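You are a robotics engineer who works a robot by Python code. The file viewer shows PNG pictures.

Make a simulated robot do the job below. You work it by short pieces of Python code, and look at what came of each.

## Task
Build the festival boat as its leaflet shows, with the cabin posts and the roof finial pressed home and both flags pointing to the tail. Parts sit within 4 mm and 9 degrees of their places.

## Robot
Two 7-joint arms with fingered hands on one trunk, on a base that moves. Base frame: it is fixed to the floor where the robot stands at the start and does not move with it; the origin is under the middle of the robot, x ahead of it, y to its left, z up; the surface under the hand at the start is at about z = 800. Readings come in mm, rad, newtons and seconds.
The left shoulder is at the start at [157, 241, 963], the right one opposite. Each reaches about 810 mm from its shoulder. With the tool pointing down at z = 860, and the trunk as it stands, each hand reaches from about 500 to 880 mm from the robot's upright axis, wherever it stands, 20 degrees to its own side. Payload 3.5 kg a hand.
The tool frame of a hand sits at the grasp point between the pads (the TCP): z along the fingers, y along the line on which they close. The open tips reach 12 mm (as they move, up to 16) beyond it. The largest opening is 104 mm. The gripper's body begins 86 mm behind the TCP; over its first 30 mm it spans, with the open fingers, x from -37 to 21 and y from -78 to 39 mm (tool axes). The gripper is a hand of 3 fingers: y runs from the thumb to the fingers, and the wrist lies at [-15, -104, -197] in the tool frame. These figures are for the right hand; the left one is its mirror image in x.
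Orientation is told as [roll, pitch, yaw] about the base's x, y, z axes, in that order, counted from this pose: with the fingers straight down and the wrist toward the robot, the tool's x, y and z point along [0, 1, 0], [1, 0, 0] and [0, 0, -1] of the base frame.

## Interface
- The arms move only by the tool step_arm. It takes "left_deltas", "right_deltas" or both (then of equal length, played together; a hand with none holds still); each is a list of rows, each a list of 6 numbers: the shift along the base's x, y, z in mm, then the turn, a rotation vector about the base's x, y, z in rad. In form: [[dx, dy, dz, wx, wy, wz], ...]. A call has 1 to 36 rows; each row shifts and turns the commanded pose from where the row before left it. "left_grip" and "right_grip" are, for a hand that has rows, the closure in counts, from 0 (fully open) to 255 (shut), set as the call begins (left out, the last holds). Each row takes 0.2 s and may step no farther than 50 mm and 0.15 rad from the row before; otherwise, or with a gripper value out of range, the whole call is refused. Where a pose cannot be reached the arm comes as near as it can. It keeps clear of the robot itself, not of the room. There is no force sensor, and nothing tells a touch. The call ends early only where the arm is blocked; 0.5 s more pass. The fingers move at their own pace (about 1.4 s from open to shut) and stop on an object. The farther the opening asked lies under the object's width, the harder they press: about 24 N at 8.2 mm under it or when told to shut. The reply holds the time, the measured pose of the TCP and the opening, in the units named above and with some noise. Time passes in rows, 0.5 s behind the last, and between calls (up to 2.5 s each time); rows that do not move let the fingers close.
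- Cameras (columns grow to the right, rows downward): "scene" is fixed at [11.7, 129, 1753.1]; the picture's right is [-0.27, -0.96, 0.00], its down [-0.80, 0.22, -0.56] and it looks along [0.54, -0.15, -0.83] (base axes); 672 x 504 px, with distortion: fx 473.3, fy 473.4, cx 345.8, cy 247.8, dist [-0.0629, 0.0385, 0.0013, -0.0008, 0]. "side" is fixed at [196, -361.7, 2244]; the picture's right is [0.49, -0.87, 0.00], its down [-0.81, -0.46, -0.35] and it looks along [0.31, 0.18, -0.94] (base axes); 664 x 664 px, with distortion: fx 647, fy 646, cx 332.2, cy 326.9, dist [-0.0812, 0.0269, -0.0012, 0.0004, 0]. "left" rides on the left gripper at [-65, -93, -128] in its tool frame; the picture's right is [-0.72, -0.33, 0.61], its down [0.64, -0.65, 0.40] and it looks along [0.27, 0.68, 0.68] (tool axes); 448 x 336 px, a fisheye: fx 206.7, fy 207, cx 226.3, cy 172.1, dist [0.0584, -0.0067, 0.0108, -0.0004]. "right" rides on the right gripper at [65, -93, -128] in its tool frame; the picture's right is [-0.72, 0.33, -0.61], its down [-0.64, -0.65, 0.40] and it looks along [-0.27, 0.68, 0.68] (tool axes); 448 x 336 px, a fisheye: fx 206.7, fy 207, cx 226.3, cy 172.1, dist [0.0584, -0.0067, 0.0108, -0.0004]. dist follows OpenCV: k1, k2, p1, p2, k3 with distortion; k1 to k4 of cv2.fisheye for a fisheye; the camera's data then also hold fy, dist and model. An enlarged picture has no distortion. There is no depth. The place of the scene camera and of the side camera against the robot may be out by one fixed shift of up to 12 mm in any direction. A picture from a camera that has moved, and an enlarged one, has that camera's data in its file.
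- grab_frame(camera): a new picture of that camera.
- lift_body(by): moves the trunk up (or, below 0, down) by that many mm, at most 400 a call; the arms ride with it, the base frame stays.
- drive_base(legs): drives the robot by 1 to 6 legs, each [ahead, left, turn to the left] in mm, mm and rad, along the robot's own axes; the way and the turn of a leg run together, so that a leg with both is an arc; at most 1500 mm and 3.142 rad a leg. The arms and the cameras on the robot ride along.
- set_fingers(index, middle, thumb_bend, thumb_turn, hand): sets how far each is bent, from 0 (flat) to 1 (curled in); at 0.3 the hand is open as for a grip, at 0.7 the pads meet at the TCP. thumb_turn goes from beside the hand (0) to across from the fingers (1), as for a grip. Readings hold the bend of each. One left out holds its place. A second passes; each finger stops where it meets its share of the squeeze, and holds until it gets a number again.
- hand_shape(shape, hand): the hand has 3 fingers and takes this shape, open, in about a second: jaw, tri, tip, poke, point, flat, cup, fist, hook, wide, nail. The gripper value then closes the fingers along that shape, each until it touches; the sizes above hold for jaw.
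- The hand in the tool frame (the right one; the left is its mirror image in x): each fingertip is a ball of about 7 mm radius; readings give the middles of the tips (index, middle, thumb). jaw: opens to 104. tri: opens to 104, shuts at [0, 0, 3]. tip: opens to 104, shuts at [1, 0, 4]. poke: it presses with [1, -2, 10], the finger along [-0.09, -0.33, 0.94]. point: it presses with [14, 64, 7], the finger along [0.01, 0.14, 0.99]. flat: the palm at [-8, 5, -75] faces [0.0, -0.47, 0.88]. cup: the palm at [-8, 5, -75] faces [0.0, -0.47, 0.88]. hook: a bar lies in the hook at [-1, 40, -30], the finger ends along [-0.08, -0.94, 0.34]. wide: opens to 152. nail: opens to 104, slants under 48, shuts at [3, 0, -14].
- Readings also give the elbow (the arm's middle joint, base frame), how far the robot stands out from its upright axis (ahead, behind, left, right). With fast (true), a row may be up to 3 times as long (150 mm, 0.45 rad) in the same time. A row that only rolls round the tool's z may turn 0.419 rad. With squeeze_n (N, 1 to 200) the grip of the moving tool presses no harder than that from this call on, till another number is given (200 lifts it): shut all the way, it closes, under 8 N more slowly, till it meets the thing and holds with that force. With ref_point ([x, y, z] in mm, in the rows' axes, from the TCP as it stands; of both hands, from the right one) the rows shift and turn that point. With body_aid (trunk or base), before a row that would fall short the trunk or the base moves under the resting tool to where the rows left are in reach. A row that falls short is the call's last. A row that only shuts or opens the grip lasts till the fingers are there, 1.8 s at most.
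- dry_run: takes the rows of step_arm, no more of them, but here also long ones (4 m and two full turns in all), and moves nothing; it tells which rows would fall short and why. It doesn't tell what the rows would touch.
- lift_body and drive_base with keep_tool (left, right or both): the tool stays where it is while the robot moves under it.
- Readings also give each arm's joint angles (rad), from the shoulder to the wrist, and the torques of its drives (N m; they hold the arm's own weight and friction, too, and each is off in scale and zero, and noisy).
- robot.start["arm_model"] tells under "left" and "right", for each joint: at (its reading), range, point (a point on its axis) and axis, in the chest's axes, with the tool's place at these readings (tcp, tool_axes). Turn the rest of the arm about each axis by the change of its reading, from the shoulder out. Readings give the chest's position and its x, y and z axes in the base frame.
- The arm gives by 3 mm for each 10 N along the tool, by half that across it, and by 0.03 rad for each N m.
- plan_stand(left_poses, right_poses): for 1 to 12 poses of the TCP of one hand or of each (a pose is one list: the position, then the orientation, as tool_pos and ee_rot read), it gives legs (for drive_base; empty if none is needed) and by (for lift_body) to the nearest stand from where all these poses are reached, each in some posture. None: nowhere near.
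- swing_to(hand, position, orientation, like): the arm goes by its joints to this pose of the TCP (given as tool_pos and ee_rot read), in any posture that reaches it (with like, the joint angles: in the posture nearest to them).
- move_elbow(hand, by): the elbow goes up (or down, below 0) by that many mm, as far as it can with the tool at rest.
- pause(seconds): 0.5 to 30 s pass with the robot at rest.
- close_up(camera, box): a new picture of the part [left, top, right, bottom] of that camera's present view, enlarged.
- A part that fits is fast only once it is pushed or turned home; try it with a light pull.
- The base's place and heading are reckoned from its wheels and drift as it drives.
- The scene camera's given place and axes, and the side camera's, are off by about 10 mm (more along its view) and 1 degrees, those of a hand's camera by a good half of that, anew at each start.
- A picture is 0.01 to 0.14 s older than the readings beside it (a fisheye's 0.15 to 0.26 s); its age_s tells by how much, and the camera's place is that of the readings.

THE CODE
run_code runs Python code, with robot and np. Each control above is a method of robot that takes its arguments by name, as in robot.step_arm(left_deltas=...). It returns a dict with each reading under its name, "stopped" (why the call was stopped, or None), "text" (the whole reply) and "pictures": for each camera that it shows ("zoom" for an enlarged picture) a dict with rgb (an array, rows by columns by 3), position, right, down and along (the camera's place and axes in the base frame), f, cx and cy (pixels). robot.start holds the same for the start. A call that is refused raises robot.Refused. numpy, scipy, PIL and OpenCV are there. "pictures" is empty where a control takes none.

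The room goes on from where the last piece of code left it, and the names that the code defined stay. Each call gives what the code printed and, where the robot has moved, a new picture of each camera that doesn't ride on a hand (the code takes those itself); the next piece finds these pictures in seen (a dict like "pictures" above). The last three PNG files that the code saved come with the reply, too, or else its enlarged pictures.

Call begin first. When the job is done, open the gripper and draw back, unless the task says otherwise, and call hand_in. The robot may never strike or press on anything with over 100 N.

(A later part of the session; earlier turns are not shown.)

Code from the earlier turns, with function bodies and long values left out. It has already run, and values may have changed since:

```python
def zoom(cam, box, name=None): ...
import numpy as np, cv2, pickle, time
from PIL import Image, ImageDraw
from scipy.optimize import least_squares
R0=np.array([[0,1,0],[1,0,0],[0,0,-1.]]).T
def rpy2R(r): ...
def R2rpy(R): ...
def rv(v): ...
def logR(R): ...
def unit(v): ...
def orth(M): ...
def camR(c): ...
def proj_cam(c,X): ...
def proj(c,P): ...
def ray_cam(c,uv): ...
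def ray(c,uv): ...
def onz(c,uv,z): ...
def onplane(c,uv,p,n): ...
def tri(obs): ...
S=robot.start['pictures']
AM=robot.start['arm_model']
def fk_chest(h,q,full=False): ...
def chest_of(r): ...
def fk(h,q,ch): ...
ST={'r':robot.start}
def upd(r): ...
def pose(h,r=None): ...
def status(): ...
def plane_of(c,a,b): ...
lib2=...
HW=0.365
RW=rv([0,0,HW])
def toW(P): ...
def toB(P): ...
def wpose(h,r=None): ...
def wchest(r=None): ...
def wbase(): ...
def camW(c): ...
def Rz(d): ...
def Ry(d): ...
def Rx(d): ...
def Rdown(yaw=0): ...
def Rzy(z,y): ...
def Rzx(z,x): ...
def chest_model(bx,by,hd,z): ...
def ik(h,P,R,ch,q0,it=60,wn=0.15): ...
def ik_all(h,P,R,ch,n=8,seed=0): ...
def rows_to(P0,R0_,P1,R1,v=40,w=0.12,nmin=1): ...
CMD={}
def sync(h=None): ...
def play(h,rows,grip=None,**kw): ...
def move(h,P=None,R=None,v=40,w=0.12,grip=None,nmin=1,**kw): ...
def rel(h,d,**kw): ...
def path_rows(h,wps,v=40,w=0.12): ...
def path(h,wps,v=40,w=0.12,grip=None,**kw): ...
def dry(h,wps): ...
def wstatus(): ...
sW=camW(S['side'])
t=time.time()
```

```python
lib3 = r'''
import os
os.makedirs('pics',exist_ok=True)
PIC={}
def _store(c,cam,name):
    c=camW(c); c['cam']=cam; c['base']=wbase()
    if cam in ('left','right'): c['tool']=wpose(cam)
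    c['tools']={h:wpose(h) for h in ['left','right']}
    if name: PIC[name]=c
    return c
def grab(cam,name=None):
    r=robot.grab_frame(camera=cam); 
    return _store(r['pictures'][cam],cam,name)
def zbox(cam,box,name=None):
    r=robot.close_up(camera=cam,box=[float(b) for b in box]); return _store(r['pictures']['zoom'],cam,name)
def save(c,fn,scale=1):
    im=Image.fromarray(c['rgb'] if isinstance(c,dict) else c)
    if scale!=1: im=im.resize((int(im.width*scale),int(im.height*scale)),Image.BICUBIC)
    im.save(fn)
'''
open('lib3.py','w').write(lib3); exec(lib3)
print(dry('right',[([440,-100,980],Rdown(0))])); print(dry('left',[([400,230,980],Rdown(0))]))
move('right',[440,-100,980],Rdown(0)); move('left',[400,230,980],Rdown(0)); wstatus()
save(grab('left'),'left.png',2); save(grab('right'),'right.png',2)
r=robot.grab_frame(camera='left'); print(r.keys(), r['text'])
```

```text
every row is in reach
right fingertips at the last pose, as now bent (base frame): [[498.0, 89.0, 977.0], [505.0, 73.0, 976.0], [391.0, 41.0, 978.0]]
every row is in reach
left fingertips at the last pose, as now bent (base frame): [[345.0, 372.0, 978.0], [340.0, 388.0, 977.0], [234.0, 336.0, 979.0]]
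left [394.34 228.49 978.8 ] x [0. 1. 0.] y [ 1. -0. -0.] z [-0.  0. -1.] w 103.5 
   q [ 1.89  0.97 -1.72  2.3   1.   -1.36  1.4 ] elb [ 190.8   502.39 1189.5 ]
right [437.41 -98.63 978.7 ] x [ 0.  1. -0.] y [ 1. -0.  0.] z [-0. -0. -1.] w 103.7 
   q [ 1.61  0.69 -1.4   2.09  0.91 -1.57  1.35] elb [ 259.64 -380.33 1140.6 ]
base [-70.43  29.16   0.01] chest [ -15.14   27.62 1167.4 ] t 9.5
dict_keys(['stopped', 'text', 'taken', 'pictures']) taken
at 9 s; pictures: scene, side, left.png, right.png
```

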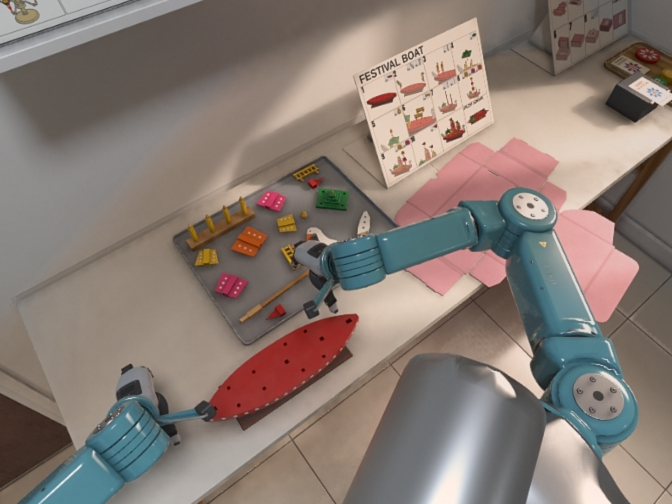

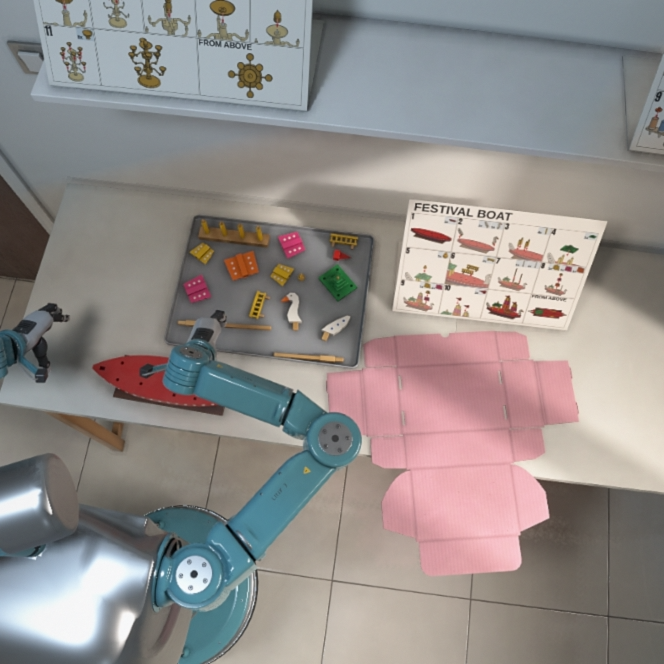

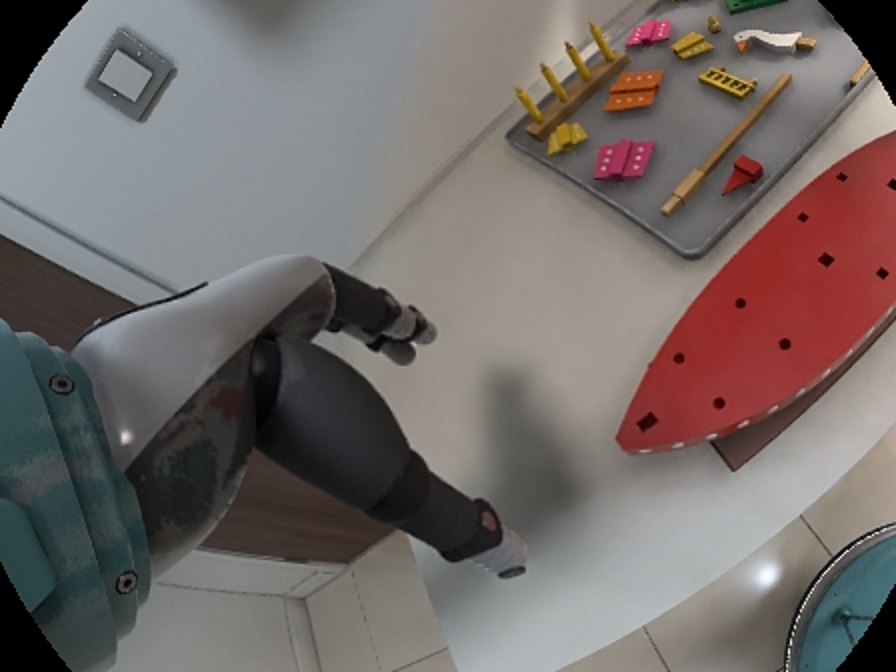

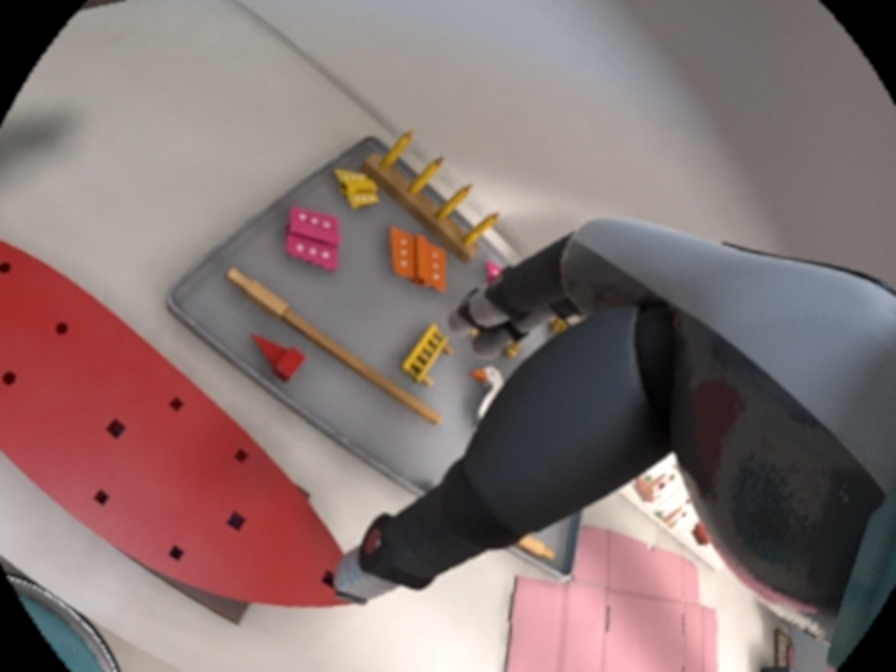

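```python
z=zbox('right',[30,180,150,290]); save(z,'a.png',2); print({k:v for k,v in z.items() if k not in('rgb','tools')}, z['rgb'].shape)
z=zbox('left',[305,165,380,221]); save(z,'b.png',2); print({k:v for k,v in z.items() if k not in('rgb','tools')}, z['rgb'].shape)
z=zbox('right',[150,130,290,310]); save(z,'c.png',2); print({k:v for k,v in z.items() if k not in('rgb','tools')}, z['rgb'].shape)
for i in range(4):
    c=grab('right'); print(c['position'],c['along']*1000)
for i in range(5):
    r=upd(robot.pause(seconds=0.5)); c=grab('right'); P,R=wpose('right'); print(P,r['right_ee_rot'],r['right_joint angles'],R.T@(c['position']-P),R.T@c['along']*1000,r['right_joint torques'])
```

```text
{'position': array([ 345.49,  -34.39, 1107.5 ]), 'right': array([ 0.33, -0.72,  0.61]), 'down': array([-0.65, -0.64, -0.41]), 'along': array([ 0.68, -0.27, -0.68]), 'f': 419.9, 'cx': 608.9, 'cy': 32.9, 'age_s': 0.235, 'cam': 'right', 'base': array([-70.43,  29.16,   0.01]), 'tool': (array([437.41, -98.63, 978.7 ]), array([[ 0.,  1., -0.],
       [ 1., -0., -0.],
       [-0.,  0., -1.]]))} (448, 448, 3)
{'position': array([ 302.65,  162.79, 1105.9 ]), 'right': array([-0.33, -0.72, -0.62]), 'down': array([-0.65,  0.64, -0.4 ]), 'along': array([ 0.68,  0.27, -0.68]), 'f': 894.6, 'cx': -354.9, 'cy': 114.5, 'age_s': 0.181, 'cam': 'left', 'base': array([-70.43,  29.16,   0.01]), 'tool': (array([394.34, 228.49, 978.8 ]), array([[ 0.,  1., -0.],
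       [ 1., -0.,  0.],
       [ 0., -0., -1.]]))} (448, 448, 3)
{'position': array([ 345.49,  -34.39, 1107.5 ]), 'right': array([ 0.33, -0.72,  0.61]), 'down': array([-0.65, -0.64, -0.41]), 'along': array([ 0.68, -0.27, -0.68]), 'f': 443.6, 'cx': 241.0, 'cy': 94.7, 'age_s': 0.235, 'cam': 'right', 'base': array([-70.43,  29.16,   0.01]), 'tool': (array([437.41, -98.63, 978.7 ]), array([[ 0.,  1., -0.],
       [ 1., -0., -0.],
       [-0.,  0., -1.]]))} (448, 448, 3)
[ 345.49  -34.39 1107.5 ] [ 684.29 -267.8  -678.3 ]
[ 345.49  -34.39 1107.5 ] [ 684.29 -267.8  -678.3 ]
[ 345.49  -34.39 1107.5 ] [ 684.29 -267.8  -678.3 ]
[ 345.49  -34.39 1107.5 ] [ 684.29 -267.8  -678.3 ]
[437.76 -98.55 978.3 ] [-0.001, 0.002, 0.364] [1.613, 0.691, -1.395, 2.089, 0.908, -1.574, 1.353] [  63.89  -92.19 -128.78] [-266.44  685.37  677.7 ] [7.96, -0.4, 7.11, 0.16, -0.55, 0.34, 0.2]
[437.76 -98.55 978.3 ] [-0.001, 0.002, 0.364] [1.613, 0.691, -1.395, 2.089, 0.908, -1.574, 1.353] [  63.99  -92.15 -128.68] [-266.26  685.44  677.7 ] [8.02, -0.32, 6.98, 0.18, -0.54, 0.32, 0.2]
[437.76 -98.55 978.3 ] [-0.001, 0.002, 0.364] [1.613, 0.691, -1.395, 2.089, 0.908, -1.574, 1.353] [  63.99  -92.15 -128.78] [-266.35  685.41  677.7 ] [7.99, -0.11, 7.04, 0.19, -0.54, 0.31, 0.18]
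[437.76 -98.55 978.3 ] [-0.001, 0.002, 0.364] [1.613, 0.691, -1.395, 2.089, 0.908, -1.574, 1.353] [  63.99  -92.15 -128.78] [-266.35  685.41  677.7 ] [8.09, -0.23, 7.12, 0.16, -0.55, 0.33, 0.21]
[437.76 -98.55 978.3 ] [-0.001, 0.002, 0.364] [1.613, 0.691, -1.395, 2.089, 0.908, -1.574, 1.353] [  63.99  -92.15 -128.78] [-266.35  685.41  677.7 ] [7.95, -0.28, 7.14, 0.16, -0.56, 0.32, 0.17]
at 12 s; pictures: scene, side, a.png, b.png, c.png
```

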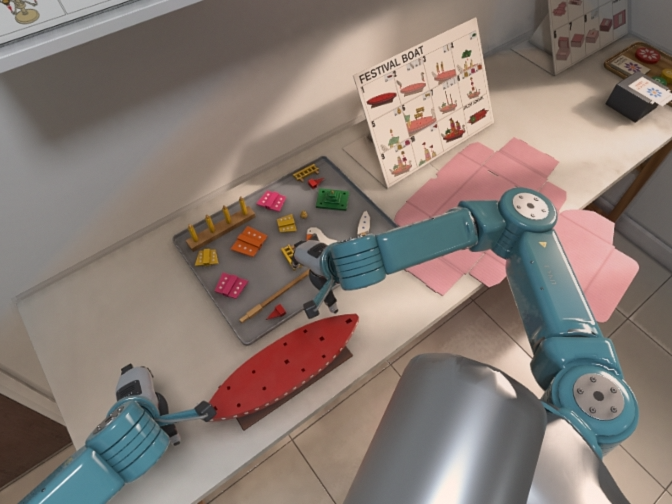

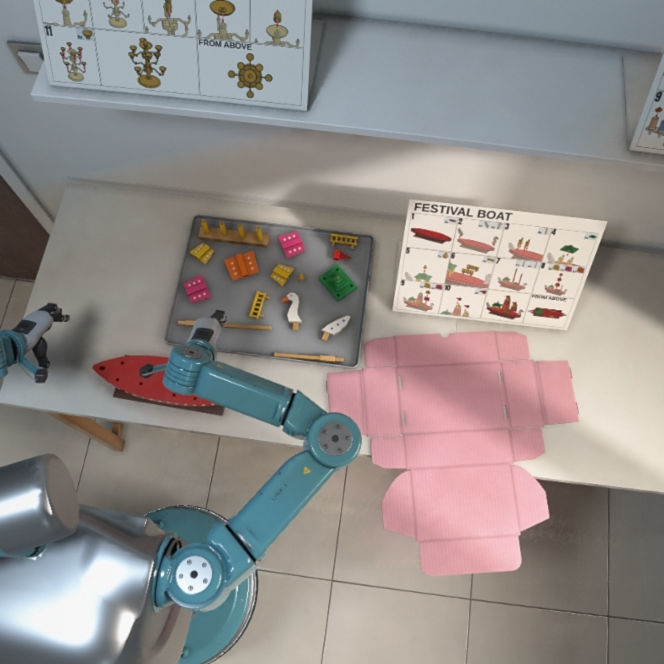

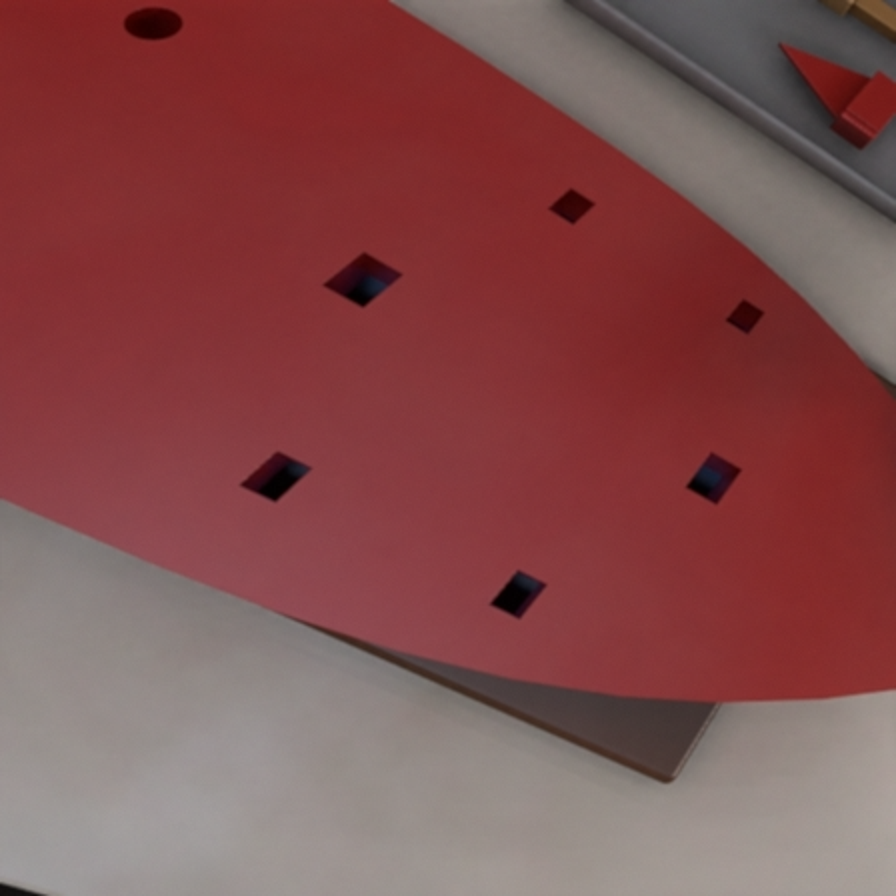

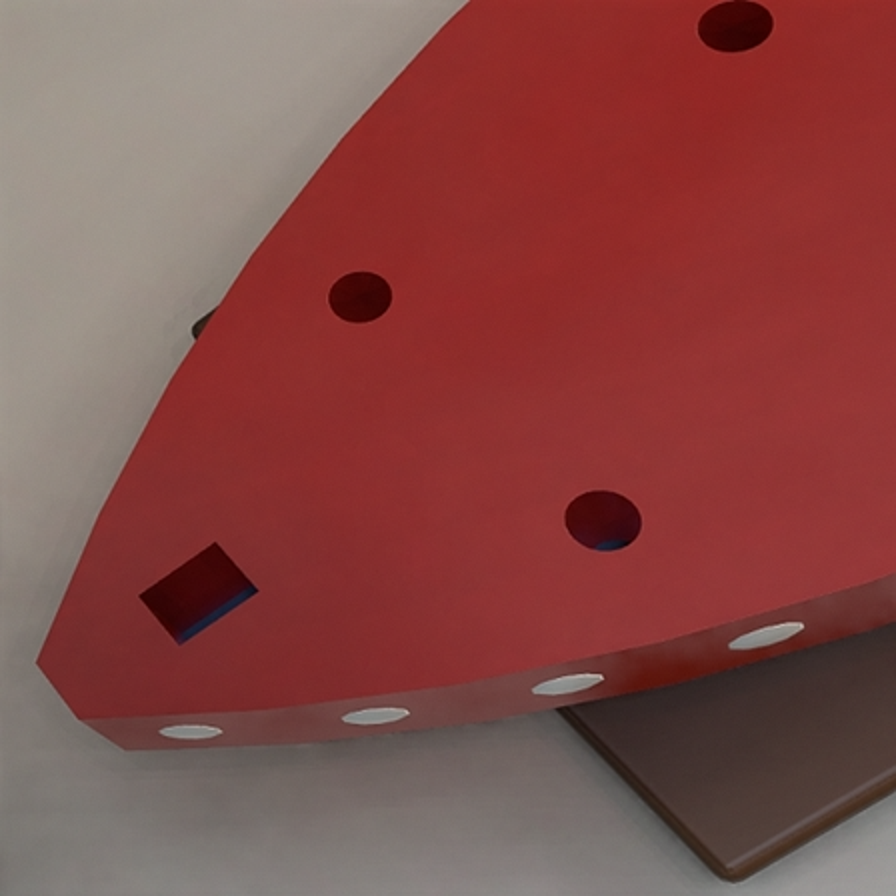

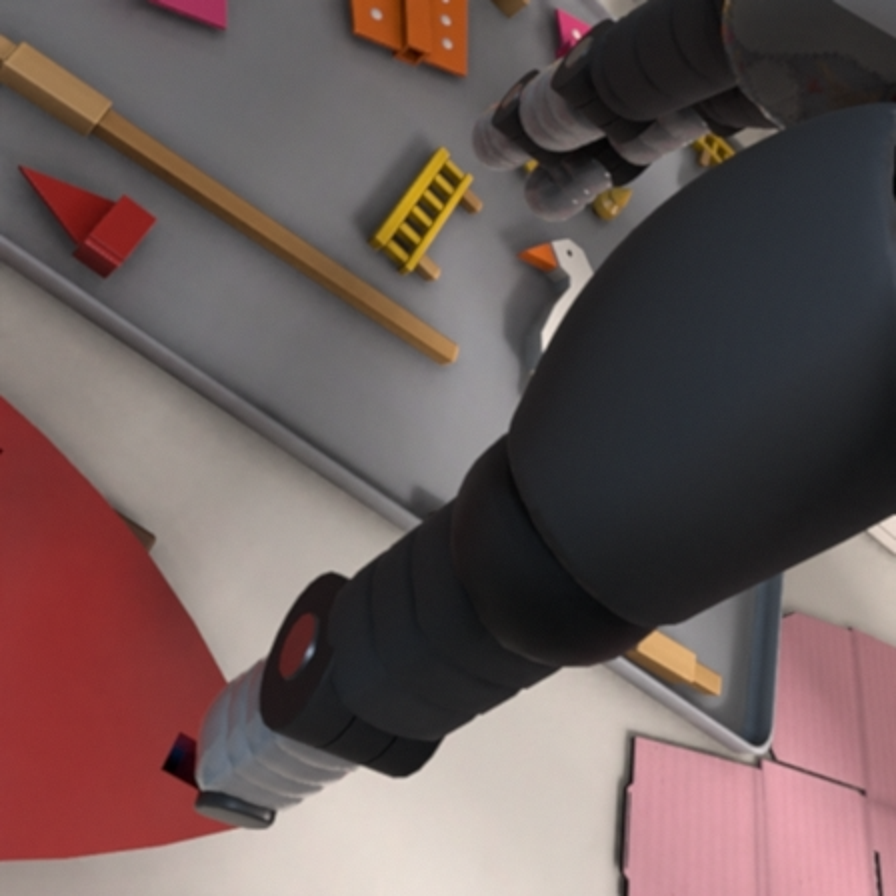

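```python
lib4 = r'''
CAL={}   # cam -> (dR, dt) in the camera's own axes
def cal(c):
    if c.get('cal') or c['cam'] not in CAL: return c
    dR,dt=CAL[c['cam']]; R=camR(c); d=dict(c); d['raw']={k:c[k] for k in ['position','right','down','along']}
    d['position']=c['position']+R@dt; R2=R@dR
    d['right'],d['down'],d['along']=R2[:,0],R2[:,1],R2[:,2]; d['cal']=True
    return d
def uncal(c):
    if not c.get('cal'): return c
    d=dict(c); d.update(c['raw']); d['cal']=False; return d
def G(cam,name=None):
    c=cal(grab(cam))
    if name: PIC[name]=c
    return c
def zat(cam,P,size,name=None,base=None):
    "enlarged picture around the point P (W), about size mm across"
    c=base or G(cam); P=np.asarray(P,float); d=unit(P-c['position'])
    a=unit(np.cross(d,c['down'])); b=np.cross(d,a)
    pts=np.array([P+size/2*(np.cos(t)*a+np.sin(t)*b) for t in np.linspace(0,6.283,12,endpoint=False)])
    uv=proj(c,pts); H,Wd=c['rgb'].shape[:2]
    u0=proj(c,P)
    if not(0<u0[0]<Wd and 0<u0[1]<H): return None
    box=[max(0,uv[:,0].min()),max(0,uv[:,1].min()),min(Wd,uv[:,0].max()),min(H,uv[:,1].max())]
    box=[int(np.floor(box[0])),int(np.floor(box[1])),int(np.ceil(box[2])),int(np.ceil(box[3]))]
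    try: z=cal(zbox(cam,box))
    except robot.Refused as e:
        print('zoom refused',box,e); return None
    if name: PIC[name]=z
    return z
def rect(c,o,a,b,wa,wb,res=0.1):
    "picture rectified on the plane o + s*a + t*b; columns along a, rows along b"
    s=np.arange(-wa/2,wa/2+1e-6,res); t=np.arange(-wb/2,wb/2+1e-6,res); Sg,Tg=np.meshgrid(s,t)
    P=np.asarray(o,float)+Sg.reshape(-1,1)*np.asarray(a,float)+Tg.reshape(-1,1)*np.asarray(b,float)
    uv=proj(c,P).astype(np.float32).reshape(len(t),len(s),2)
    return cv2.remap(c['rgb'],uv[...,0],uv[...,1],cv2.INTER_CUBIC,borderMode=cv2.BORDER_CONSTANT,borderValue=(0,255,255))
def top(c,o,w,res=0.1,h=None): return rect(c,o,[0,-1,0],[-1,0,0],w,h or w,res)
def find_hole(c,P,w=30,res=0.1):
    im=top(c,P,w,res).astype(float); Rr=cv2.GaussianBlur(im[...,0],(0,0),1)
    red=(im[...,0]>1.35*im[...,1])&(im[...,0]>60)
    if red.mean()<0.4: return None
    bg=np.median(Rr[red]); 
    m=((Rr<0.75*bg)).astype(np.uint8)
    n,lab,st,ce=cv2.connectedComponentsWithStats(m)
    best=None
    for i in range(1,n):
        A=st[i,4]*res*res
        if 30<A<220 and st[i,0]>0 and st[i,1]>0 and st[i,0]+st[i,2]<m.shape[1] and st[i,1]+st[i,3]<m.shape[0]:
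            d=np.hypot(*(ce[i]-w/2/res))
            if best is None or d<best[0]: best=(d,i)
    if best is None: return None
    mk=(lab==best[1]).astype(np.uint8)
    # refine: local half-way threshold
    k=lambda r: cv2.getStructuringElement(cv2.MORPH_ELLIPSE,(2*r+1,2*r+1))
    out=(cv2.dilate(mk,k(16))-cv2.dilate(mk,k(8))).astype(float); inn=(cv2.erode(mk,k(5))-cv2.erode(mk,k(11))).astype(float)
    if red[out>0].mean()<0.97: return None
    f=lambda M: cv2.GaussianBlur(Rr*M,(0,0),10)/(cv2.GaussianBlur(M,(0,0),10)+1e-9)
    th=(f(out)+f(inn))/2
    m2=(((Rr<th)&(cv2.dilate(mk,k(7))>0))|(cv2.erode(mk,k(6))>0))
    ys,xs=np.nonzero(m2); cx,cy=xs.mean()*res-w/2,ys.mean()*res-w/2
    Q=np.asarray(P,float)+np.array([-cy,-cx,0])
    return dict(P=Q,uv=proj(c,Q),area=len(xs)*res*res,sx=np.sqrt(12)*ys.std()*res,sy=np.sqrt(12)*xs.std()*res)
'''
open('lib4.py','w').write(lib4); exec(lib4)
zs=zbox('side',[85,300,255,470])
hp=dict(tail=(72,265),p1=(150,244),p2=(131,309),p3=(240,259),p4=(223,324),main=(337,308),r1=(379,259),r2=(459,272),r3=(351,367),r4=(432,380),fore=(476,331),head=(589,349))
cl,cr=G('left'),G('right')
for n,a,b in [('main',(826,259),(116,428)),('p3',(740,303),(62,328)),('r3',(882,273),(101,497))]:
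    print(n,tri([(cl,np.array(a)/2-.25),(cr,np.array(b)/2-.25)]))
P,_=tri([(cl,(412.8,129.3)),(cr,(57.8,213.8))]); zd=P[2]
H0={n:onz(zs,uv,zd) for n,uv in hp.items()}; off=P-H0['main']; print(off); H0={n:p+off for n,p in H0.items()}
t=time.time()
for cam in ['left','right']:
    b=G(cam)
    for n,p in H0.items():
        z=zat(cam,p,45,base=b)
        if z is None: continue
        f=find_hole(z,p); print(cam,n,p,z['f'],f)
print(time.time()-t)
```

```text
main (array([384.72,  20.38, 863.6 ]), [np.float64(6.4286200547128605), np.float64(6.42862005471292)])
p3 (array([402.31,  81.17, 867.87]), [np.float64(5.464309155666661), np.float64(5.464309155666461)])
r3 (array([353.05,   3.82, 863.12]), [np.float64(7.516545269721149), np.float64(7.516545269721387)])
[-6.63 11.4   0.  ]
left tail [386.56 179.43 863.46] 1671.3 {'P': array([389.52, 171.43, 863.46]), 'uv': array([247.08, 165.47]), 'area': 93.05000000000001, 'sx': np.float64(7.998437385752538), 'sy': np.float64(11.632413447620355)}
left p1 [405.93 137.86 863.46] 1671.3 {'P': array([408.29, 132.27, 863.46]), 'uv': array([230.11, 182.52]), 'area': 39.190000000000005, 'sx': np.float64(6.1186488209066425), 'sy': np.float64(6.1166384848899025)}
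left p2 [365.96 138.23 863.46] 1459.5 {'P': array([370.92, 132.24, 863.46]), 'uv': array([213.65, 156.89]), 'area': 39.150000000000006, 'sx': np.float64(6.121219295903455), 'sy': np.float64(6.108060368243278)}
left p3 [405.02  83.46 863.46] 1527.0 {'P': array([408.41,  80.9 , 863.46]), 'uv': array([201.08, 204.11]), 'area': 39.06, 'sx': np.float64(6.110952823793919), 'sy': np.float64(6.1041000998390205)}
left p4 [365.32  83.2  863.46] 1250.7 {'P': array([370.99,  80.92, 863.46]), 'uv': array([178.02, 188.33]), 'area': 39.230000000000004, 'sx': np.float64(6.124138853576451), 'sy': np.float64(6.117309002737985)}
left main [384.7   20.33 863.46] 999.3 {'P': array([389.85,  22.05, 863.46]), 'uv': array([150.65, 233.04]), 'area': 63.43000000000001, 'sx': np.float64(7.9928248651221185), 'sy': np.float64(7.936251366965298)}
left r1 [417.37   3.21 863.46] 1129.9 {'P': array([420.72,   6.13, 863.46]), 'uv': array([159.62, 244.87]), 'area': 38.13, 'sx': np.float64(6.203266370190075), 'sy': np.float64(6.150868164350633)}
left r2 [416.73 -44.74 863.46] 904.2 {'P': array([420.84, -38.79, 863.46]), 'uv': array([137.09, 261.65]), 'area': 37.85, 'sx': np.float64(6.1118158472066675), 'sy': np.float64(6.199192097287721)}
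left r3 [351.64   3.93 863.46] 1445.7 {'P': array([358.98,   6.26, 863.46]), 'uv': array([271.77, 206.88]), 'area': 38.21, 'sx': np.float64(6.183940879594562), 'sy': np.float64(6.165874630164284)}
right p1 [405.93 137.86 863.46] 1128.2 {'P': array([397.11, 135.27, 863.46]), 'uv': array([ 89.34, 272.47]), 'area': 43.89000000000001, 'sx': np.float64(6.470979069029685), 'sy': np.float64(6.477549724400641)}
right p3 [405.02  83.46 863.46] 1015.3 {'P': array([397.47,  80.4 , 863.46]), 'uv': array([215.15, 269.01]), 'area': 43.440000000000005, 'sx': np.float64(6.459290746072611), 'sy': np.float64(6.422521054033912)}
right p4 [365.32  83.2  863.46] 1166.3 {'P': array([357.93,  80.12, 863.46]), 'uv': array([ 89.36, 280.84]), 'area': 43.760000000000005, 'sx': np.float64(6.479090468897773), 'sy': np.float64(6.450033049750525)}
right main [384.7   20.33 863.46] 1129.9 {'P': array([378.22,  17.83, 863.46]), 'uv': array([223.03, 252.33]), 'area': 69.08000000000001, 'sx': np.float64(8.319605887454916), 'sy': np.float64(8.311170102284107)}
right r1 [417.37   3.21 863.46] 1545.5 {'P': array([410.78,   1.26, 863.46]), 'uv': array([215.18, 259.84]), 'area': 41.910000000000004, 'sx': np.float64(6.530215959063984), 'sy': np.float64(6.438219358106719)}
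right r2 [416.73 -44.74 863.46] 1671.3 {'P': array([411.06, -45.89, 863.46]), 'uv': array([219.22, 251.59]), 'area': 41.550000000000004, 'sx': np.float64(6.475562841899528), 'sy': np.float64(6.4122738690515435)}
right r3 [351.64   3.93 863.46] 908.5 {'P': array([345.8 ,   0.74, 863.46]), 'uv': array([234.4 , 245.65]), 'area': 40.49000000000001, 'sx': np.float64(6.383592935374432), 'sy': np.float64(6.3456014620925885)}
right r4 [351.23 -43.83 863.46] 1115.0 {'P': array([346.26, -46.54, 863.46]), 'uv': array([239.44, 245.79]), 'area': 40.400000000000006, 'sx': np.float64(6.360999555229757), 'sy': np.float64(6.353108409634003)}
right fore [383.48 -62.38 863.46] 1499.8 {'P': array([378.8 , -63.91, 863.46]), 'uv': array([226.06, 247.34]), 'area': 68.82000000000001, 'sx': np.float64(8.315860732474315), 'sy': np.float64(8.278917322320007)}
right head [ 382.9  -129.11  863.46] 1614.5 None
19.776989698410034
at 12 s; pictures: 067_zoom.png, 068_zoom.png, 069_zoom.png
```

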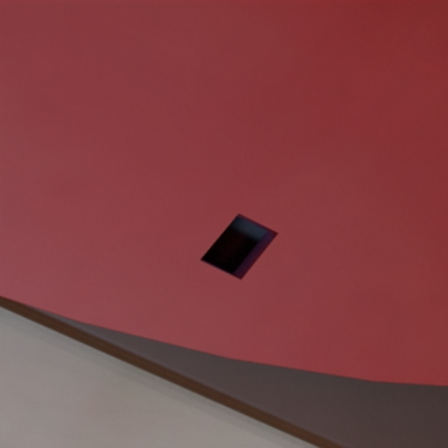

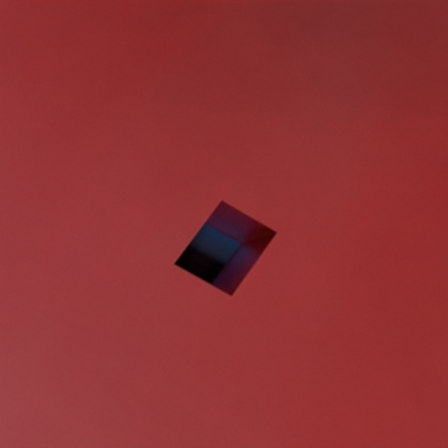

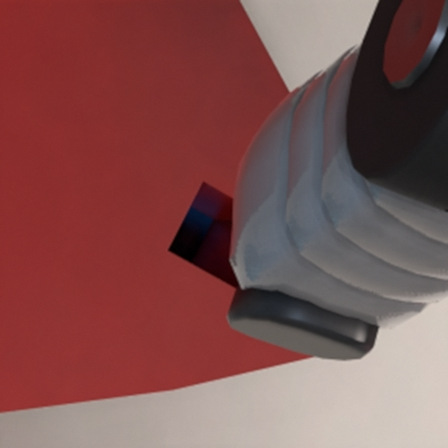

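```python
OBS=[]; TOOLOBS=[]
Hg={n:np.array([p[0]-1,p[1]-2,855.]) for n,p in H0.items()}; Hg['tail'][1]=175
def collect(cam,tag,names=None):
    b=G(cam); k=0; TOOLOBS.append((cam,uncal(b)['position'],camR(uncal(b)),wpose(cam),list(ST['r'][cam+'_joint angles']),wchest()))
    for n,p in Hg.items():
        if names and n not in names: continue
        u=proj(b,p)
        if not(8<u[0]<440 and 8<u[1]<328): continue
        patch=b['rgb'][max(0,int(u[1])-8):int(u[1])+8,max(0,int(u[0])-8):int(u[0])+8].astype(float)
        if (patch[...,0]>1.35*patch[...,1]).mean()<0.4: continue
        z=zat(cam,p,50,base=b)
        if z is None: continue
        f=find_hole(z,p,w=36)
        if f: 
            zz=uncal(z); OBS.append((cam,tag,n,{k_:v for k_,v in zz.items() if k_!='rgb'},f['uv'],f['sx'],f['sy'])); k+=1
    print(cam,tag,k,'holes'); return b
def goto(h,P=None,R=None,**kw):
    sync(h); return move(h,P,R,**kw)
collect('left','a'); collect('right','a')
goto('left',[350,380,1050],Rdown(0))
ims=[]
for i,(P,R) in enumerate([([420,-60,935],Rdown(0)),([400,20,960],Rdown(45)),([380,20,960],Rdown(90)),([400,-60,1040],Rdown(25)),([420,-40,960],Rdown(-40))]):
    sync('right'); d=dry('right',[(P,R)])
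    if 'every row' not in d: print(d); continue
    goto('right',P,R); print(wpose('right')[0]-P, logR(wpose('right')[1]@R.T)*1000); ims.append(collect('right','r%d'%i)['rgb'])
save(np.hstack(ims[:3]),'a.png'); wstatus()
```

```text
left a 8 holes
right a 9 holes
[1.99 0.02 0.1 ] [-1.  2. -1.]
right r0 9 holes
[-0.17 -0.97  3.4 ] [2.82 2.84 6.6 ]
right r1 5 holes
[-3.75 -1.05 -2.  ] [ 4.   -5.   -0.81]
right r2 0 holes
[1.18 1.87 0.4 ] [ 5.94  3.84 -8.34]
right r3 11 holes
[ 0.64  0.02 -0.5 ] [-2.82 -0.25  3.13]
right r4 7 holes
left [ 350.83  381.61 1053.5 ] x [ 0.  1. -0.] y [ 1. -0.  0.] z [ 0. -0. -1.] w 103.5 
   q [ 2.03  1.53 -1.55  2.3   1.34 -1.33  0.79] elb [  36.82  569.26 1181.  ]
right [420.64 -39.98 959.5 ] x [ 0.64  0.77 -0.  ] y [ 0.77 -0.64  0.  ] z [ 0. -0. -1.] w 103.7 
   q [ 1.85  0.26 -1.74  1.84  1.15 -1.82  2.24] elb [ 302.48 -262.35 1200.6 ]
base [-70.43  29.16   0.01] chest [ -17.6    26.21 1170.8 ] t 23.1
at 23 s; pictures: scene, side, a.png
```

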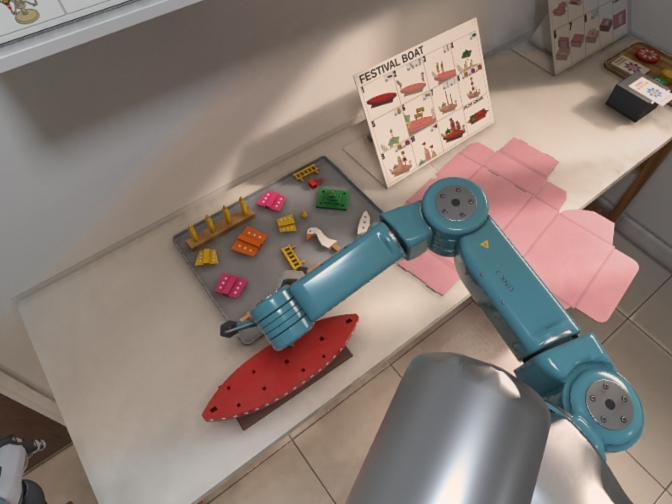

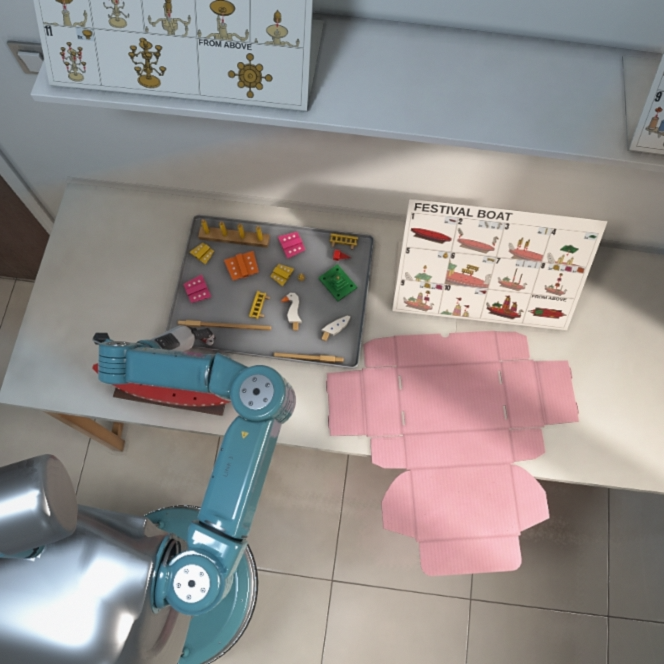

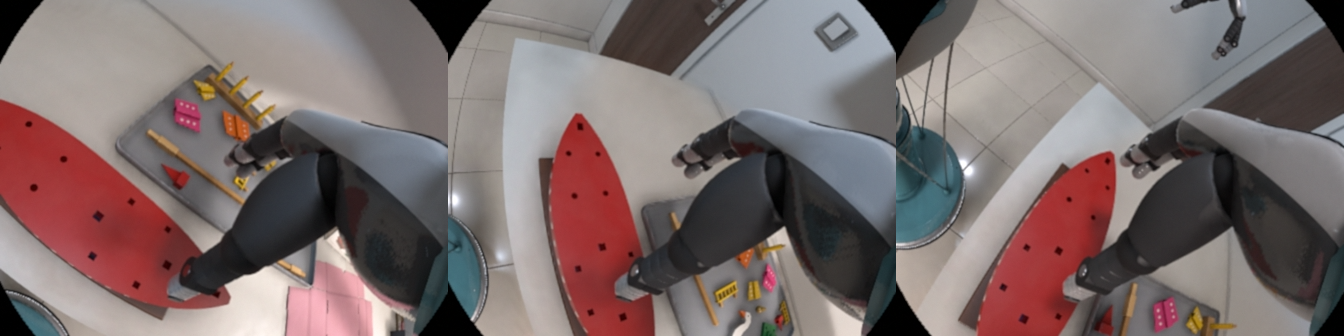

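```python
def bundle(OBS,H,cams,verbose=True,prior=True):
    names=sorted({o[2] for o in OBS})
    def unpack(x):
        C={c:(rv(x[6*i:6*i+3]/1000),x[6*i+3:6*i+6]) for i,c in enumerate(cams)}
        k=6*len(cams); Hh={n:np.r_[x[k+2*i:k+2*i+2],x[-1]] for i,n in enumerate(names)}
        return C,Hh
    pre=[(o[0],o[2],camR(o[3]),o[3]['position'],ray_cam(o[3],o[4])) for o in OBS]
    def res(x):
        C,Hh=unpack(x); out=[]
        for cam,n,R,p,d in pre:
            dR,dt=C[cam]; v=Hh[n]-(p+R@dt); D=R@dR@d
            out.append(v-D*(v@D))
        pr=np.concatenate([np.r_[x[6*i:6*i+3]/15,x[6*i+3:6*i+6]/8]*0.15 for i in range(len(cams))])
        return np.r_[np.concatenate(out),pr]
    x0=np.r_[np.zeros(6*len(cams)),np.concatenate([H[n][:2] for n in names]),H[names[0]][2]]
    s=least_squares(res,x0,loss='soft_l1',f_scale=0.3)
    C,Hh=unpack(s.x); r=res(s.x)[:3*len(OBS)].reshape(-1,3)
    if verbose:
        cov=np.linalg.inv(s.jac.T@s.jac)*0.2**2; sd=np.sqrt(np.diag(cov))
        for i,c in enumerate(cams): print(c,s.x[6*i:6*i+6],'sd',sd[6*i:6*i+6])
        for tg in sorted({(o[0],o[1]) for o in OBS}):
            m=[(o[0],o[1])==tg for o in OBS]; print(tg,sum(m),'mean',r[m].mean(0),'rms',np.sqrt((r[m]**2).sum(1).mean()).round(2))
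        for n in names: print(n,Hh[n])
    return C,Hh
C,Hh=bundle(OBS,Hg,['left','right'])
for cam,p,R,(P,Rt),q,ch in TOOLOBS: print(cam,Rt.T@(p-P),logR(Rt.T@R)*1000, fk(cam,q,ch)[0]-P)
```

```text
left [-26.53  -7.5  -12.76   8.99   1.74  -7.4 ] sd [ 7.61 10.11  3.49  5.9   4.13  6.5 ]
right [ 26.31   8.68 -17.87  -1.83   9.39  18.8 ] sd [1.4  1.44 1.38 5.55 3.6  6.04]
('left', 'a') 8 mean [ 0.04 -0.    0.01] rms 0.34
('right', 'a') 9 mean [ 0.26 -0.18 -0.01] rms 0.44
('right', 'r0') 9 mean [-0.14  0.17  0.04] rms 0.37
('right', 'r1') 5 mean [ 0.37 -0.43  0.03] rms 1.0
('right', 'r3') 11 mean [-0.31  0.31 -0.07] rms 1.08
('right', 'r4') 7 mean [0.01 0.01 0.01] rms 0.46
fore [391.29 -75.8  841.22]
main [388.9    7.48 841.22]
p1 [405.59 126.86 841.22]
p2 [365.48 125.58 841.22]
p3 [406.9   71.58 841.22]
p4 [366.71  70.15 841.22]
r1 [422.69  -8.43 841.22]
r2 [424.05 -56.75 841.22]
r3 [356.29 -10.73 841.22]
r4 [357.58 -58.78 841.22]
tail [385.28 168.78 841.22]
left [ -65.34  -91.96 -126.91] [ -679.91  -839.47 -2345.66] [ 1.14 -1.25 -1.96]
right [  63.99  -92.15 -128.78] [-675.96  839.81 2344.49] [-0.05 -1.08 -0.5 ]
right [  63.81  -93.08 -127.58] [-678.39  837.01 2344.19] [-1.14  0.77  0.38]
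right [  64.26  -94.84 -126.74] [-678.59  834.96 2344.17] [-0.91  0.11 -0.09]
right [  64.1   -92.96 -127.69] [-680.63  837.24 2344.64] [ 0.63  0.8  -0.88]
right [  64.18  -93.48 -127.56] [-678.09  834.65 2345.2 ] [-0.63 -0.03  0.19]
right [  64.41  -92.08 -127.71] [-677.25  836.49 2344.34] [-0.88 -2.72 -2.25]
at 23 s; pictures: none, as the robot has not moved
```

```python
for o in OBS:
    c=dict(o[3]); c['cal']=False
    dR,dt=C[o[0]]; R=camR(c); p=c['position']+R@dt; D=R@dR@ray_cam(c,o[4]); Q=p+D*(Hh[o[2]][2]-p[2])/D[2]
    print(o[0],o[1],o[2],(Q-Hh[o[2]])[:2],round(o[5],2),round(o[6],2),c['f'],c['cx'],c['cy'])
```

```text
left a tail [-0.84 -0.09] 8.3 11.99 1671.3 -656.4 -189.2
left a p1 [0.14 0.05] 6.33 6.34 1671.3 -801.7 94.8
left a p2 [-0.03  0.11] 6.34 6.34 1334.1 -794.8 -72.9
left a p3 [ 0.31 -0.09] 6.32 6.33 1397.8 -958.0 342.4
left a p4 [0.31 0.06] 6.33 6.33 1143.5 -962.9 169.2
left a main [ 0.07 -0.03] 8.2 8.26 929.6 -960.3 460.7
left a r1 [-0.13 -0.1 ] 6.39 6.39 1038.8 -994.7 632.1
left a r2 [-0.19  0.09] 6.39 6.42 815.9 -955.3 699.2
right a p1 [-0.86  0.48] 6.68 6.7 1053.2 1804.2 521.7
right a p3 [-0.31  0.27] 6.67 6.65 963.8 1421.6 281.5
right a p4 [-0.43  0.03] 6.71 6.67 1053.2 1767.0 107.1
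right a main [-0.34  0.15] 8.62 8.58 1053.2 1285.5 -41.5
right a r1 [-0.26  0.14] 6.74 6.67 1385.1 1285.0 -9.2
right a r2 [-0.    0.29] 6.67 6.66 1597.5 1126.4 -251.0
right a r3 [-0.3   0.14] 6.58 6.61 846.8 1177.7 -189.0
right a r4 [0.05 0.01] 6.58 6.59 1031.8 1099.4 -422.7
right a fore [0.09 0.16] 8.57 8.55 1380.1 1062.5 -453.5
right r0 p1 [-0.31 -0.52] 6.63 6.63 770.5 1229.4 489.8
right r0 p3 [ 0.12 -0.49] 6.64 6.62 1065.0 1240.3 322.6
right r0 p4 [ 0.15 -0.54] 6.66 6.63 782.3 1191.7 154.9
right r0 main [ 0.07 -0.27] 8.59 8.44 1171.7 1056.7 -53.4
right r0 r1 [ 0.01 -0.18] 6.66 6.67 1511.8 970.6 -0.2
right r0 r2 [0.2  0.02] 6.63 6.66 1671.3 726.9 -254.2
right r0 r3 [ 0.18 -0.06] 6.62 6.58 957.7 983.3 -232.9
right r0 r4 [0.4  0.06] 6.68 6.59 1119.9 813.7 -476.6
right r0 fore [0.34 0.12] 8.56 8.55 1445.7 691.8 -478.0
right r1 p3 [-0.98  1.03] 6.6 6.56 1671.3 742.7 109.6
right r1 p4 [-1.33  0.15] 6.65 6.59 1671.3 1016.4 91.4
right r1 main [-0.07  0.3 ] 8.63 8.57 1671.3 807.2 -329.5
right r1 r1 [0.43 0.93] 6.65 6.66 1671.3 568.4 -397.5
right r1 r3 [ 0.11 -0.36] 6.67 6.69 1456.7 948.2 -440.9
right r3 tail [1.13 0.25] 8.62 12.69 1671.3 1644.1 728.9
right r3 p1 [1.75 0.07] 6.6 6.59 1671.3 1403.4 555.6
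right r3 p2 [1.34 0.32] 6.62 6.59 1671.3 1676.6 515.3
right r3 p3 [ 1.31 -0.39] 6.61 6.56 1671.3 1258.6 298.1
right r3 p4 [1.01 0.12] 6.63 6.59 1671.3 1519.6 224.8
right r3 main [ 0.08 -0.38] 8.56 8.53 1671.3 1199.6 -64.7
right r3 r1 [-0.07 -0.95] 6.61 6.66 1671.3 969.2 -58.3
right r3 r2 [-0.7  -0.97] 6.61 6.67 1671.3 841.2 -290.7
right r3 r3 [-0.35  0.05] 6.61 6.59 1671.3 1372.9 -252.3
right r3 r4 [-0.81 -0.07] 6.62 6.62 1671.3 1223.7 -530.9
right r3 fore [-1.  -0.6] 8.53 8.52 1671.3 961.8 -492.0
right r4 p2 [-0.85 -0.51] 6.61 6.64 311.9 668.7 -221.1
right r4 p3 [-0.17  0.06] 6.6 6.57 812.4 1080.1 -229.2
right r4 p4 [-0.08 -0.03] 6.61 6.61 677.1 977.6 -380.7
right r4 main [0.08 0.12] 8.59 8.6 1263.1 945.3 -507.7
right r4 r1 [0.12 0.14] 6.98 7.02 1558.2 961.0 -355.9
right r4 r2 [0.6  0.01] 6.66 6.62 1671.3 649.7 -342.8
right r4 r3 [0.25 0.13] 6.66 6.68 1162.7 768.4 -648.9
at 23 s; pictures: none, as the robot has not moved
```

```python
def pnp(obs,Hh):
    R=camR(obs[0][3]); p=obs[0][3]['position']; ds=[ray_cam(o[3],o[4]) for o in obs]
    def res(x):
        out=[]
        for o,d in zip(obs,ds):
            v=Hh[o[2]]-(p+R@x[3:]); D=R@rv(x[:3]/1000)@d; out.append(v-D*(v@D))
        return np.concatenate(out)
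    s=least_squares(res,np.zeros(6)); return s.x,np.sqrt((s.fun**2).sum()/len(obs))
for tg in sorted({(o[0],o[1]) for o in OBS}):
    print(tg,*pnp([o for o in OBS if (o[0],o[1])==tg],Hh))
def bundle(OBS,H,cams,verbose=True,pw=0.15):
    names=sorted({o[2] for o in OBS})
    def unpack(x):
        C={c:(rv(x[6*i:6*i+3]/1000),x[6*i+3:6*i+6]) for i,c in enumerate(cams)}
        k=6*len(cams); Hh={n:np.r_[x[k+2*i:k+2*i+2],x[-1]] for i,n in enumerate(names)}
        return C,Hh
    pre=[(o[0],o[2],camR(o[3]),o[3]['position'],ray_cam(o[3],o[4])) for o in OBS]
    def res(x):
        C,Hh=unpack(x); out=[]
        for cam,n,R,p,d in pre:
            dR,dt=C[cam]; v=Hh[n]-(p+R@dt); D=R@dR@d
            out.append((v-D*(v@D))*250/np.linalg.norm(v))
        pr=np.concatenate([np.r_[x[6*i:6*i+3]/15,x[6*i+3:6*i+6]/8]*pw for i in range(len(cams))])
        return np.r_[np.concatenate(out),pr]
    x0=np.r_[np.zeros(6*len(cams)),np.concatenate([H[n][:2] for n in names]),H[names[0]][2]]
    s=least_squares(res,x0,method='lm')
    C,Hh=unpack(s.x); r=res(s.x)[:3*len(OBS)].reshape(-1,3)
    if verbose:
        cov=np.linalg.inv(s.jac.T@s.jac)*0.2**2; sd=np.sqrt(np.diag(cov))
        for i,c in enumerate(cams): print(c,s.x[6*i:6*i+6],'sd',sd[6*i:6*i+6])
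        for tg in sorted({(o[0],o[1]) for o in OBS}):
            m=[(o[0],o[1])==tg for o in OBS]; print(tg,sum(m),'mean',r[m].mean(0),'rms',np.sqrt((r[m]**2).sum(1).mean()).round(2))
        for n in names: print(n,Hh[n])
    return C,Hh
C,Hh=bundle(OBS,Hg,['left','right'])
```

```text
('left', 'a') [-24.58 -10.85 -11.89   9.65   1.95  -8.08] 0.3251951680885133
('right', 'a') [ 23.1   12.07 -16.63  -2.22   8.97  18.57] 0.12688722197478994
('right', 'r0') [ 21.1    6.09 -18.14  -1.13   8.24  18.47] 0.12065003906097103
('right', 'r1') [ 7.19  9.23 -6.72 -1.14  6.61 20.97] 0.025284870017871608
('right', 'r3') [ 30.     2.73 -26.77  -1.33   8.76  20.31] 0.2994826631062288
('right', 'r4') [  6.42   7.94 -25.92  -2.29   4.81  20.59] 0.16142505005142876
left [-26.33 -12.32 -12.31  11.68   3.38  -6.8 ] sd [7.44 8.96 3.47 4.88 3.57 5.35]
right [ 27.39   7.47 -18.19  -3.57  10.94  20.65] sd [0.99 1.04 0.98 4.55 2.94 4.93]
('left', 'a') 8 mean [0. 0. 0.] rms 0.3
('right', 'a') 9 mean [ 0.31 -0.24 -0.01] rms 0.48
('right', 'r0') 9 mean [-0.18  0.2   0.03] rms 0.41
('right', 'r1') 5 mean [ 0.19 -0.24 -0.  ] rms 0.79
('right', 'r3') 11 mean [-0.19  0.19 -0.05] rms 0.8
('right', 'r4') 7 mean [-0.04 -0.05  0.02] rms 0.4
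fore [391.08 -75.86 837.79]
main [388.64   7.53 837.79]
p1 [405.24 127.19 837.79]
p2 [364.89 125.68 837.79]
p3 [406.58  71.86 837.79]
p4 [366.21  70.24 837.79]
r1 [422.56  -8.29 837.79]
r2 [424.01 -56.78 837.79]
r3 [356.04 -10.8  837.79]
r4 [357.36 -58.83 837.79]
tail [384.71 169.13 837.79]
at 23 s; pictures: none, as the robot has not moved
```

```python
CAL['right']=C['right']; CAL['left']=C['left']
Hg=dict(Hh); Hg['head']=Hh['fore']+np.array([2,-67,0])
ims=[]
for i,(P,R) in enumerate([([470,-60,950],Ry(-30)@Rdown(0)),([380,-60,960],Ry(25)@Rdown(0)),([400,-20,970],Rx(30)@Rdown(0)),([400,-90,960],Rx(-25)@Rdown(10)),([400,-20,960],Rdown(45)),([390,-20,960],Rdown(90)),([380,-60,1000],Ry(20)@Rdown(60))]):
    sync('right'); d=dry('right',[(P,R)])
    if 'every row' not in d: print(i,d); continue
    goto('right',P,R); ims.append(collect('right','s%d'%i)['rgb'])
save(np.vstack([np.hstack(ims[:3]),np.hstack(ims[3:6])]),'a.png'); wstatus()
C,Hh=bundle(OBS,Hg,['left','right'])
```

```text
right s0 3 holes
right s1 11 holes
right s2 10 holes
right s3 10 holes
right s4 9 holes
right s5 10 holes
right s6 10 holes
left [ 351.95  382.04 1053.5 ] x [ 0.  1. -0.] y [ 1. -0. -0.] z [-0. -0. -1.] w 103.5 
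   q [ 2.04  1.53 -1.55  2.3   1.35 -1.33  0.79] elb [  38.8   569.68 1181.9 ]
right [381.04 -59.85 998.9 ] x [-0.81  0.5   0.3 ] y [ 0.47  0.87 -0.18] z [-0.34 -0.01 -0.94] w 103.7 
   q [ 2.08  0.68 -1.94  1.77  2.14 -0.93 -0.06] elb [ 248.15 -378.19 1243.  ]
base [-70.43  29.16   0.01] chest [ -15.79   27.87 1170.9 ] t 36.5
left [ -5.87   2.75   8.43  -3.01  -3.22 -13.19] sd [7.02 8.51 3.05 1.91 2.09 1.82]
right [-1.53  8.18  3.9   7.42  1.81 12.25] sd [0.5  0.51 0.5  0.15 0.16 0.12]
('left', 'a') 8 mean [ 0. -0.  0.] rms 0.12
('right', 'a') 9 mean [-0.82 -1.72 -0.45] rms 2.03
('right', 'r0') 9 mean [-1.03 -0.41 -0.22] rms 1.21
('right', 'r1') 5 mean [0.7  0.49 0.29] rms 1.32
('right', 'r3') 11 mean [-0.13  0.66  0.14] rms 1.14
('right', 'r4') 7 mean [ 1.07 -1.35  0.14] rms 1.85
('right', 's0') 3 mean [2.02 2.29 0.74] rms 3.21
('right', 's1') 11 mean [ 0.75 -0.29  0.05] rms 0.86
('right', 's2') 10 mean [-1.02  1.08 -0.  ] rms 1.62
('right', 's3') 10 mean [-0.15  1.48  0.02] rms 1.76
('right', 's4') 9 mean [ 0.01 -2.05 -0.7 ] rms 2.38
('right', 's5') 10 mean [0.37 0.31 0.21] rms 0.63
('right', 's6') 10 mean [-0.22  0.43  0.23] rms 1.17
fore [389.88 -77.66 851.14]
head [ 389.83 -146.3   851.14]
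main [389.32   6.42 851.14]
p1 [410.24 126.95 851.14]
p2 [369.1  127.3  851.14]
p3 [409.81  70.99 851.14]
p4 [369.16  70.88 851.14]
r1 [422.84 -10.6  851.14]
r2 [422.7  -59.22 851.14]
r3 [356.18 -10.37 851.14]
r4 [356.49 -59.18 851.14]
tail [389.95 170.03 851.14]
at 37 s; pictures: scene, side, a.png
```

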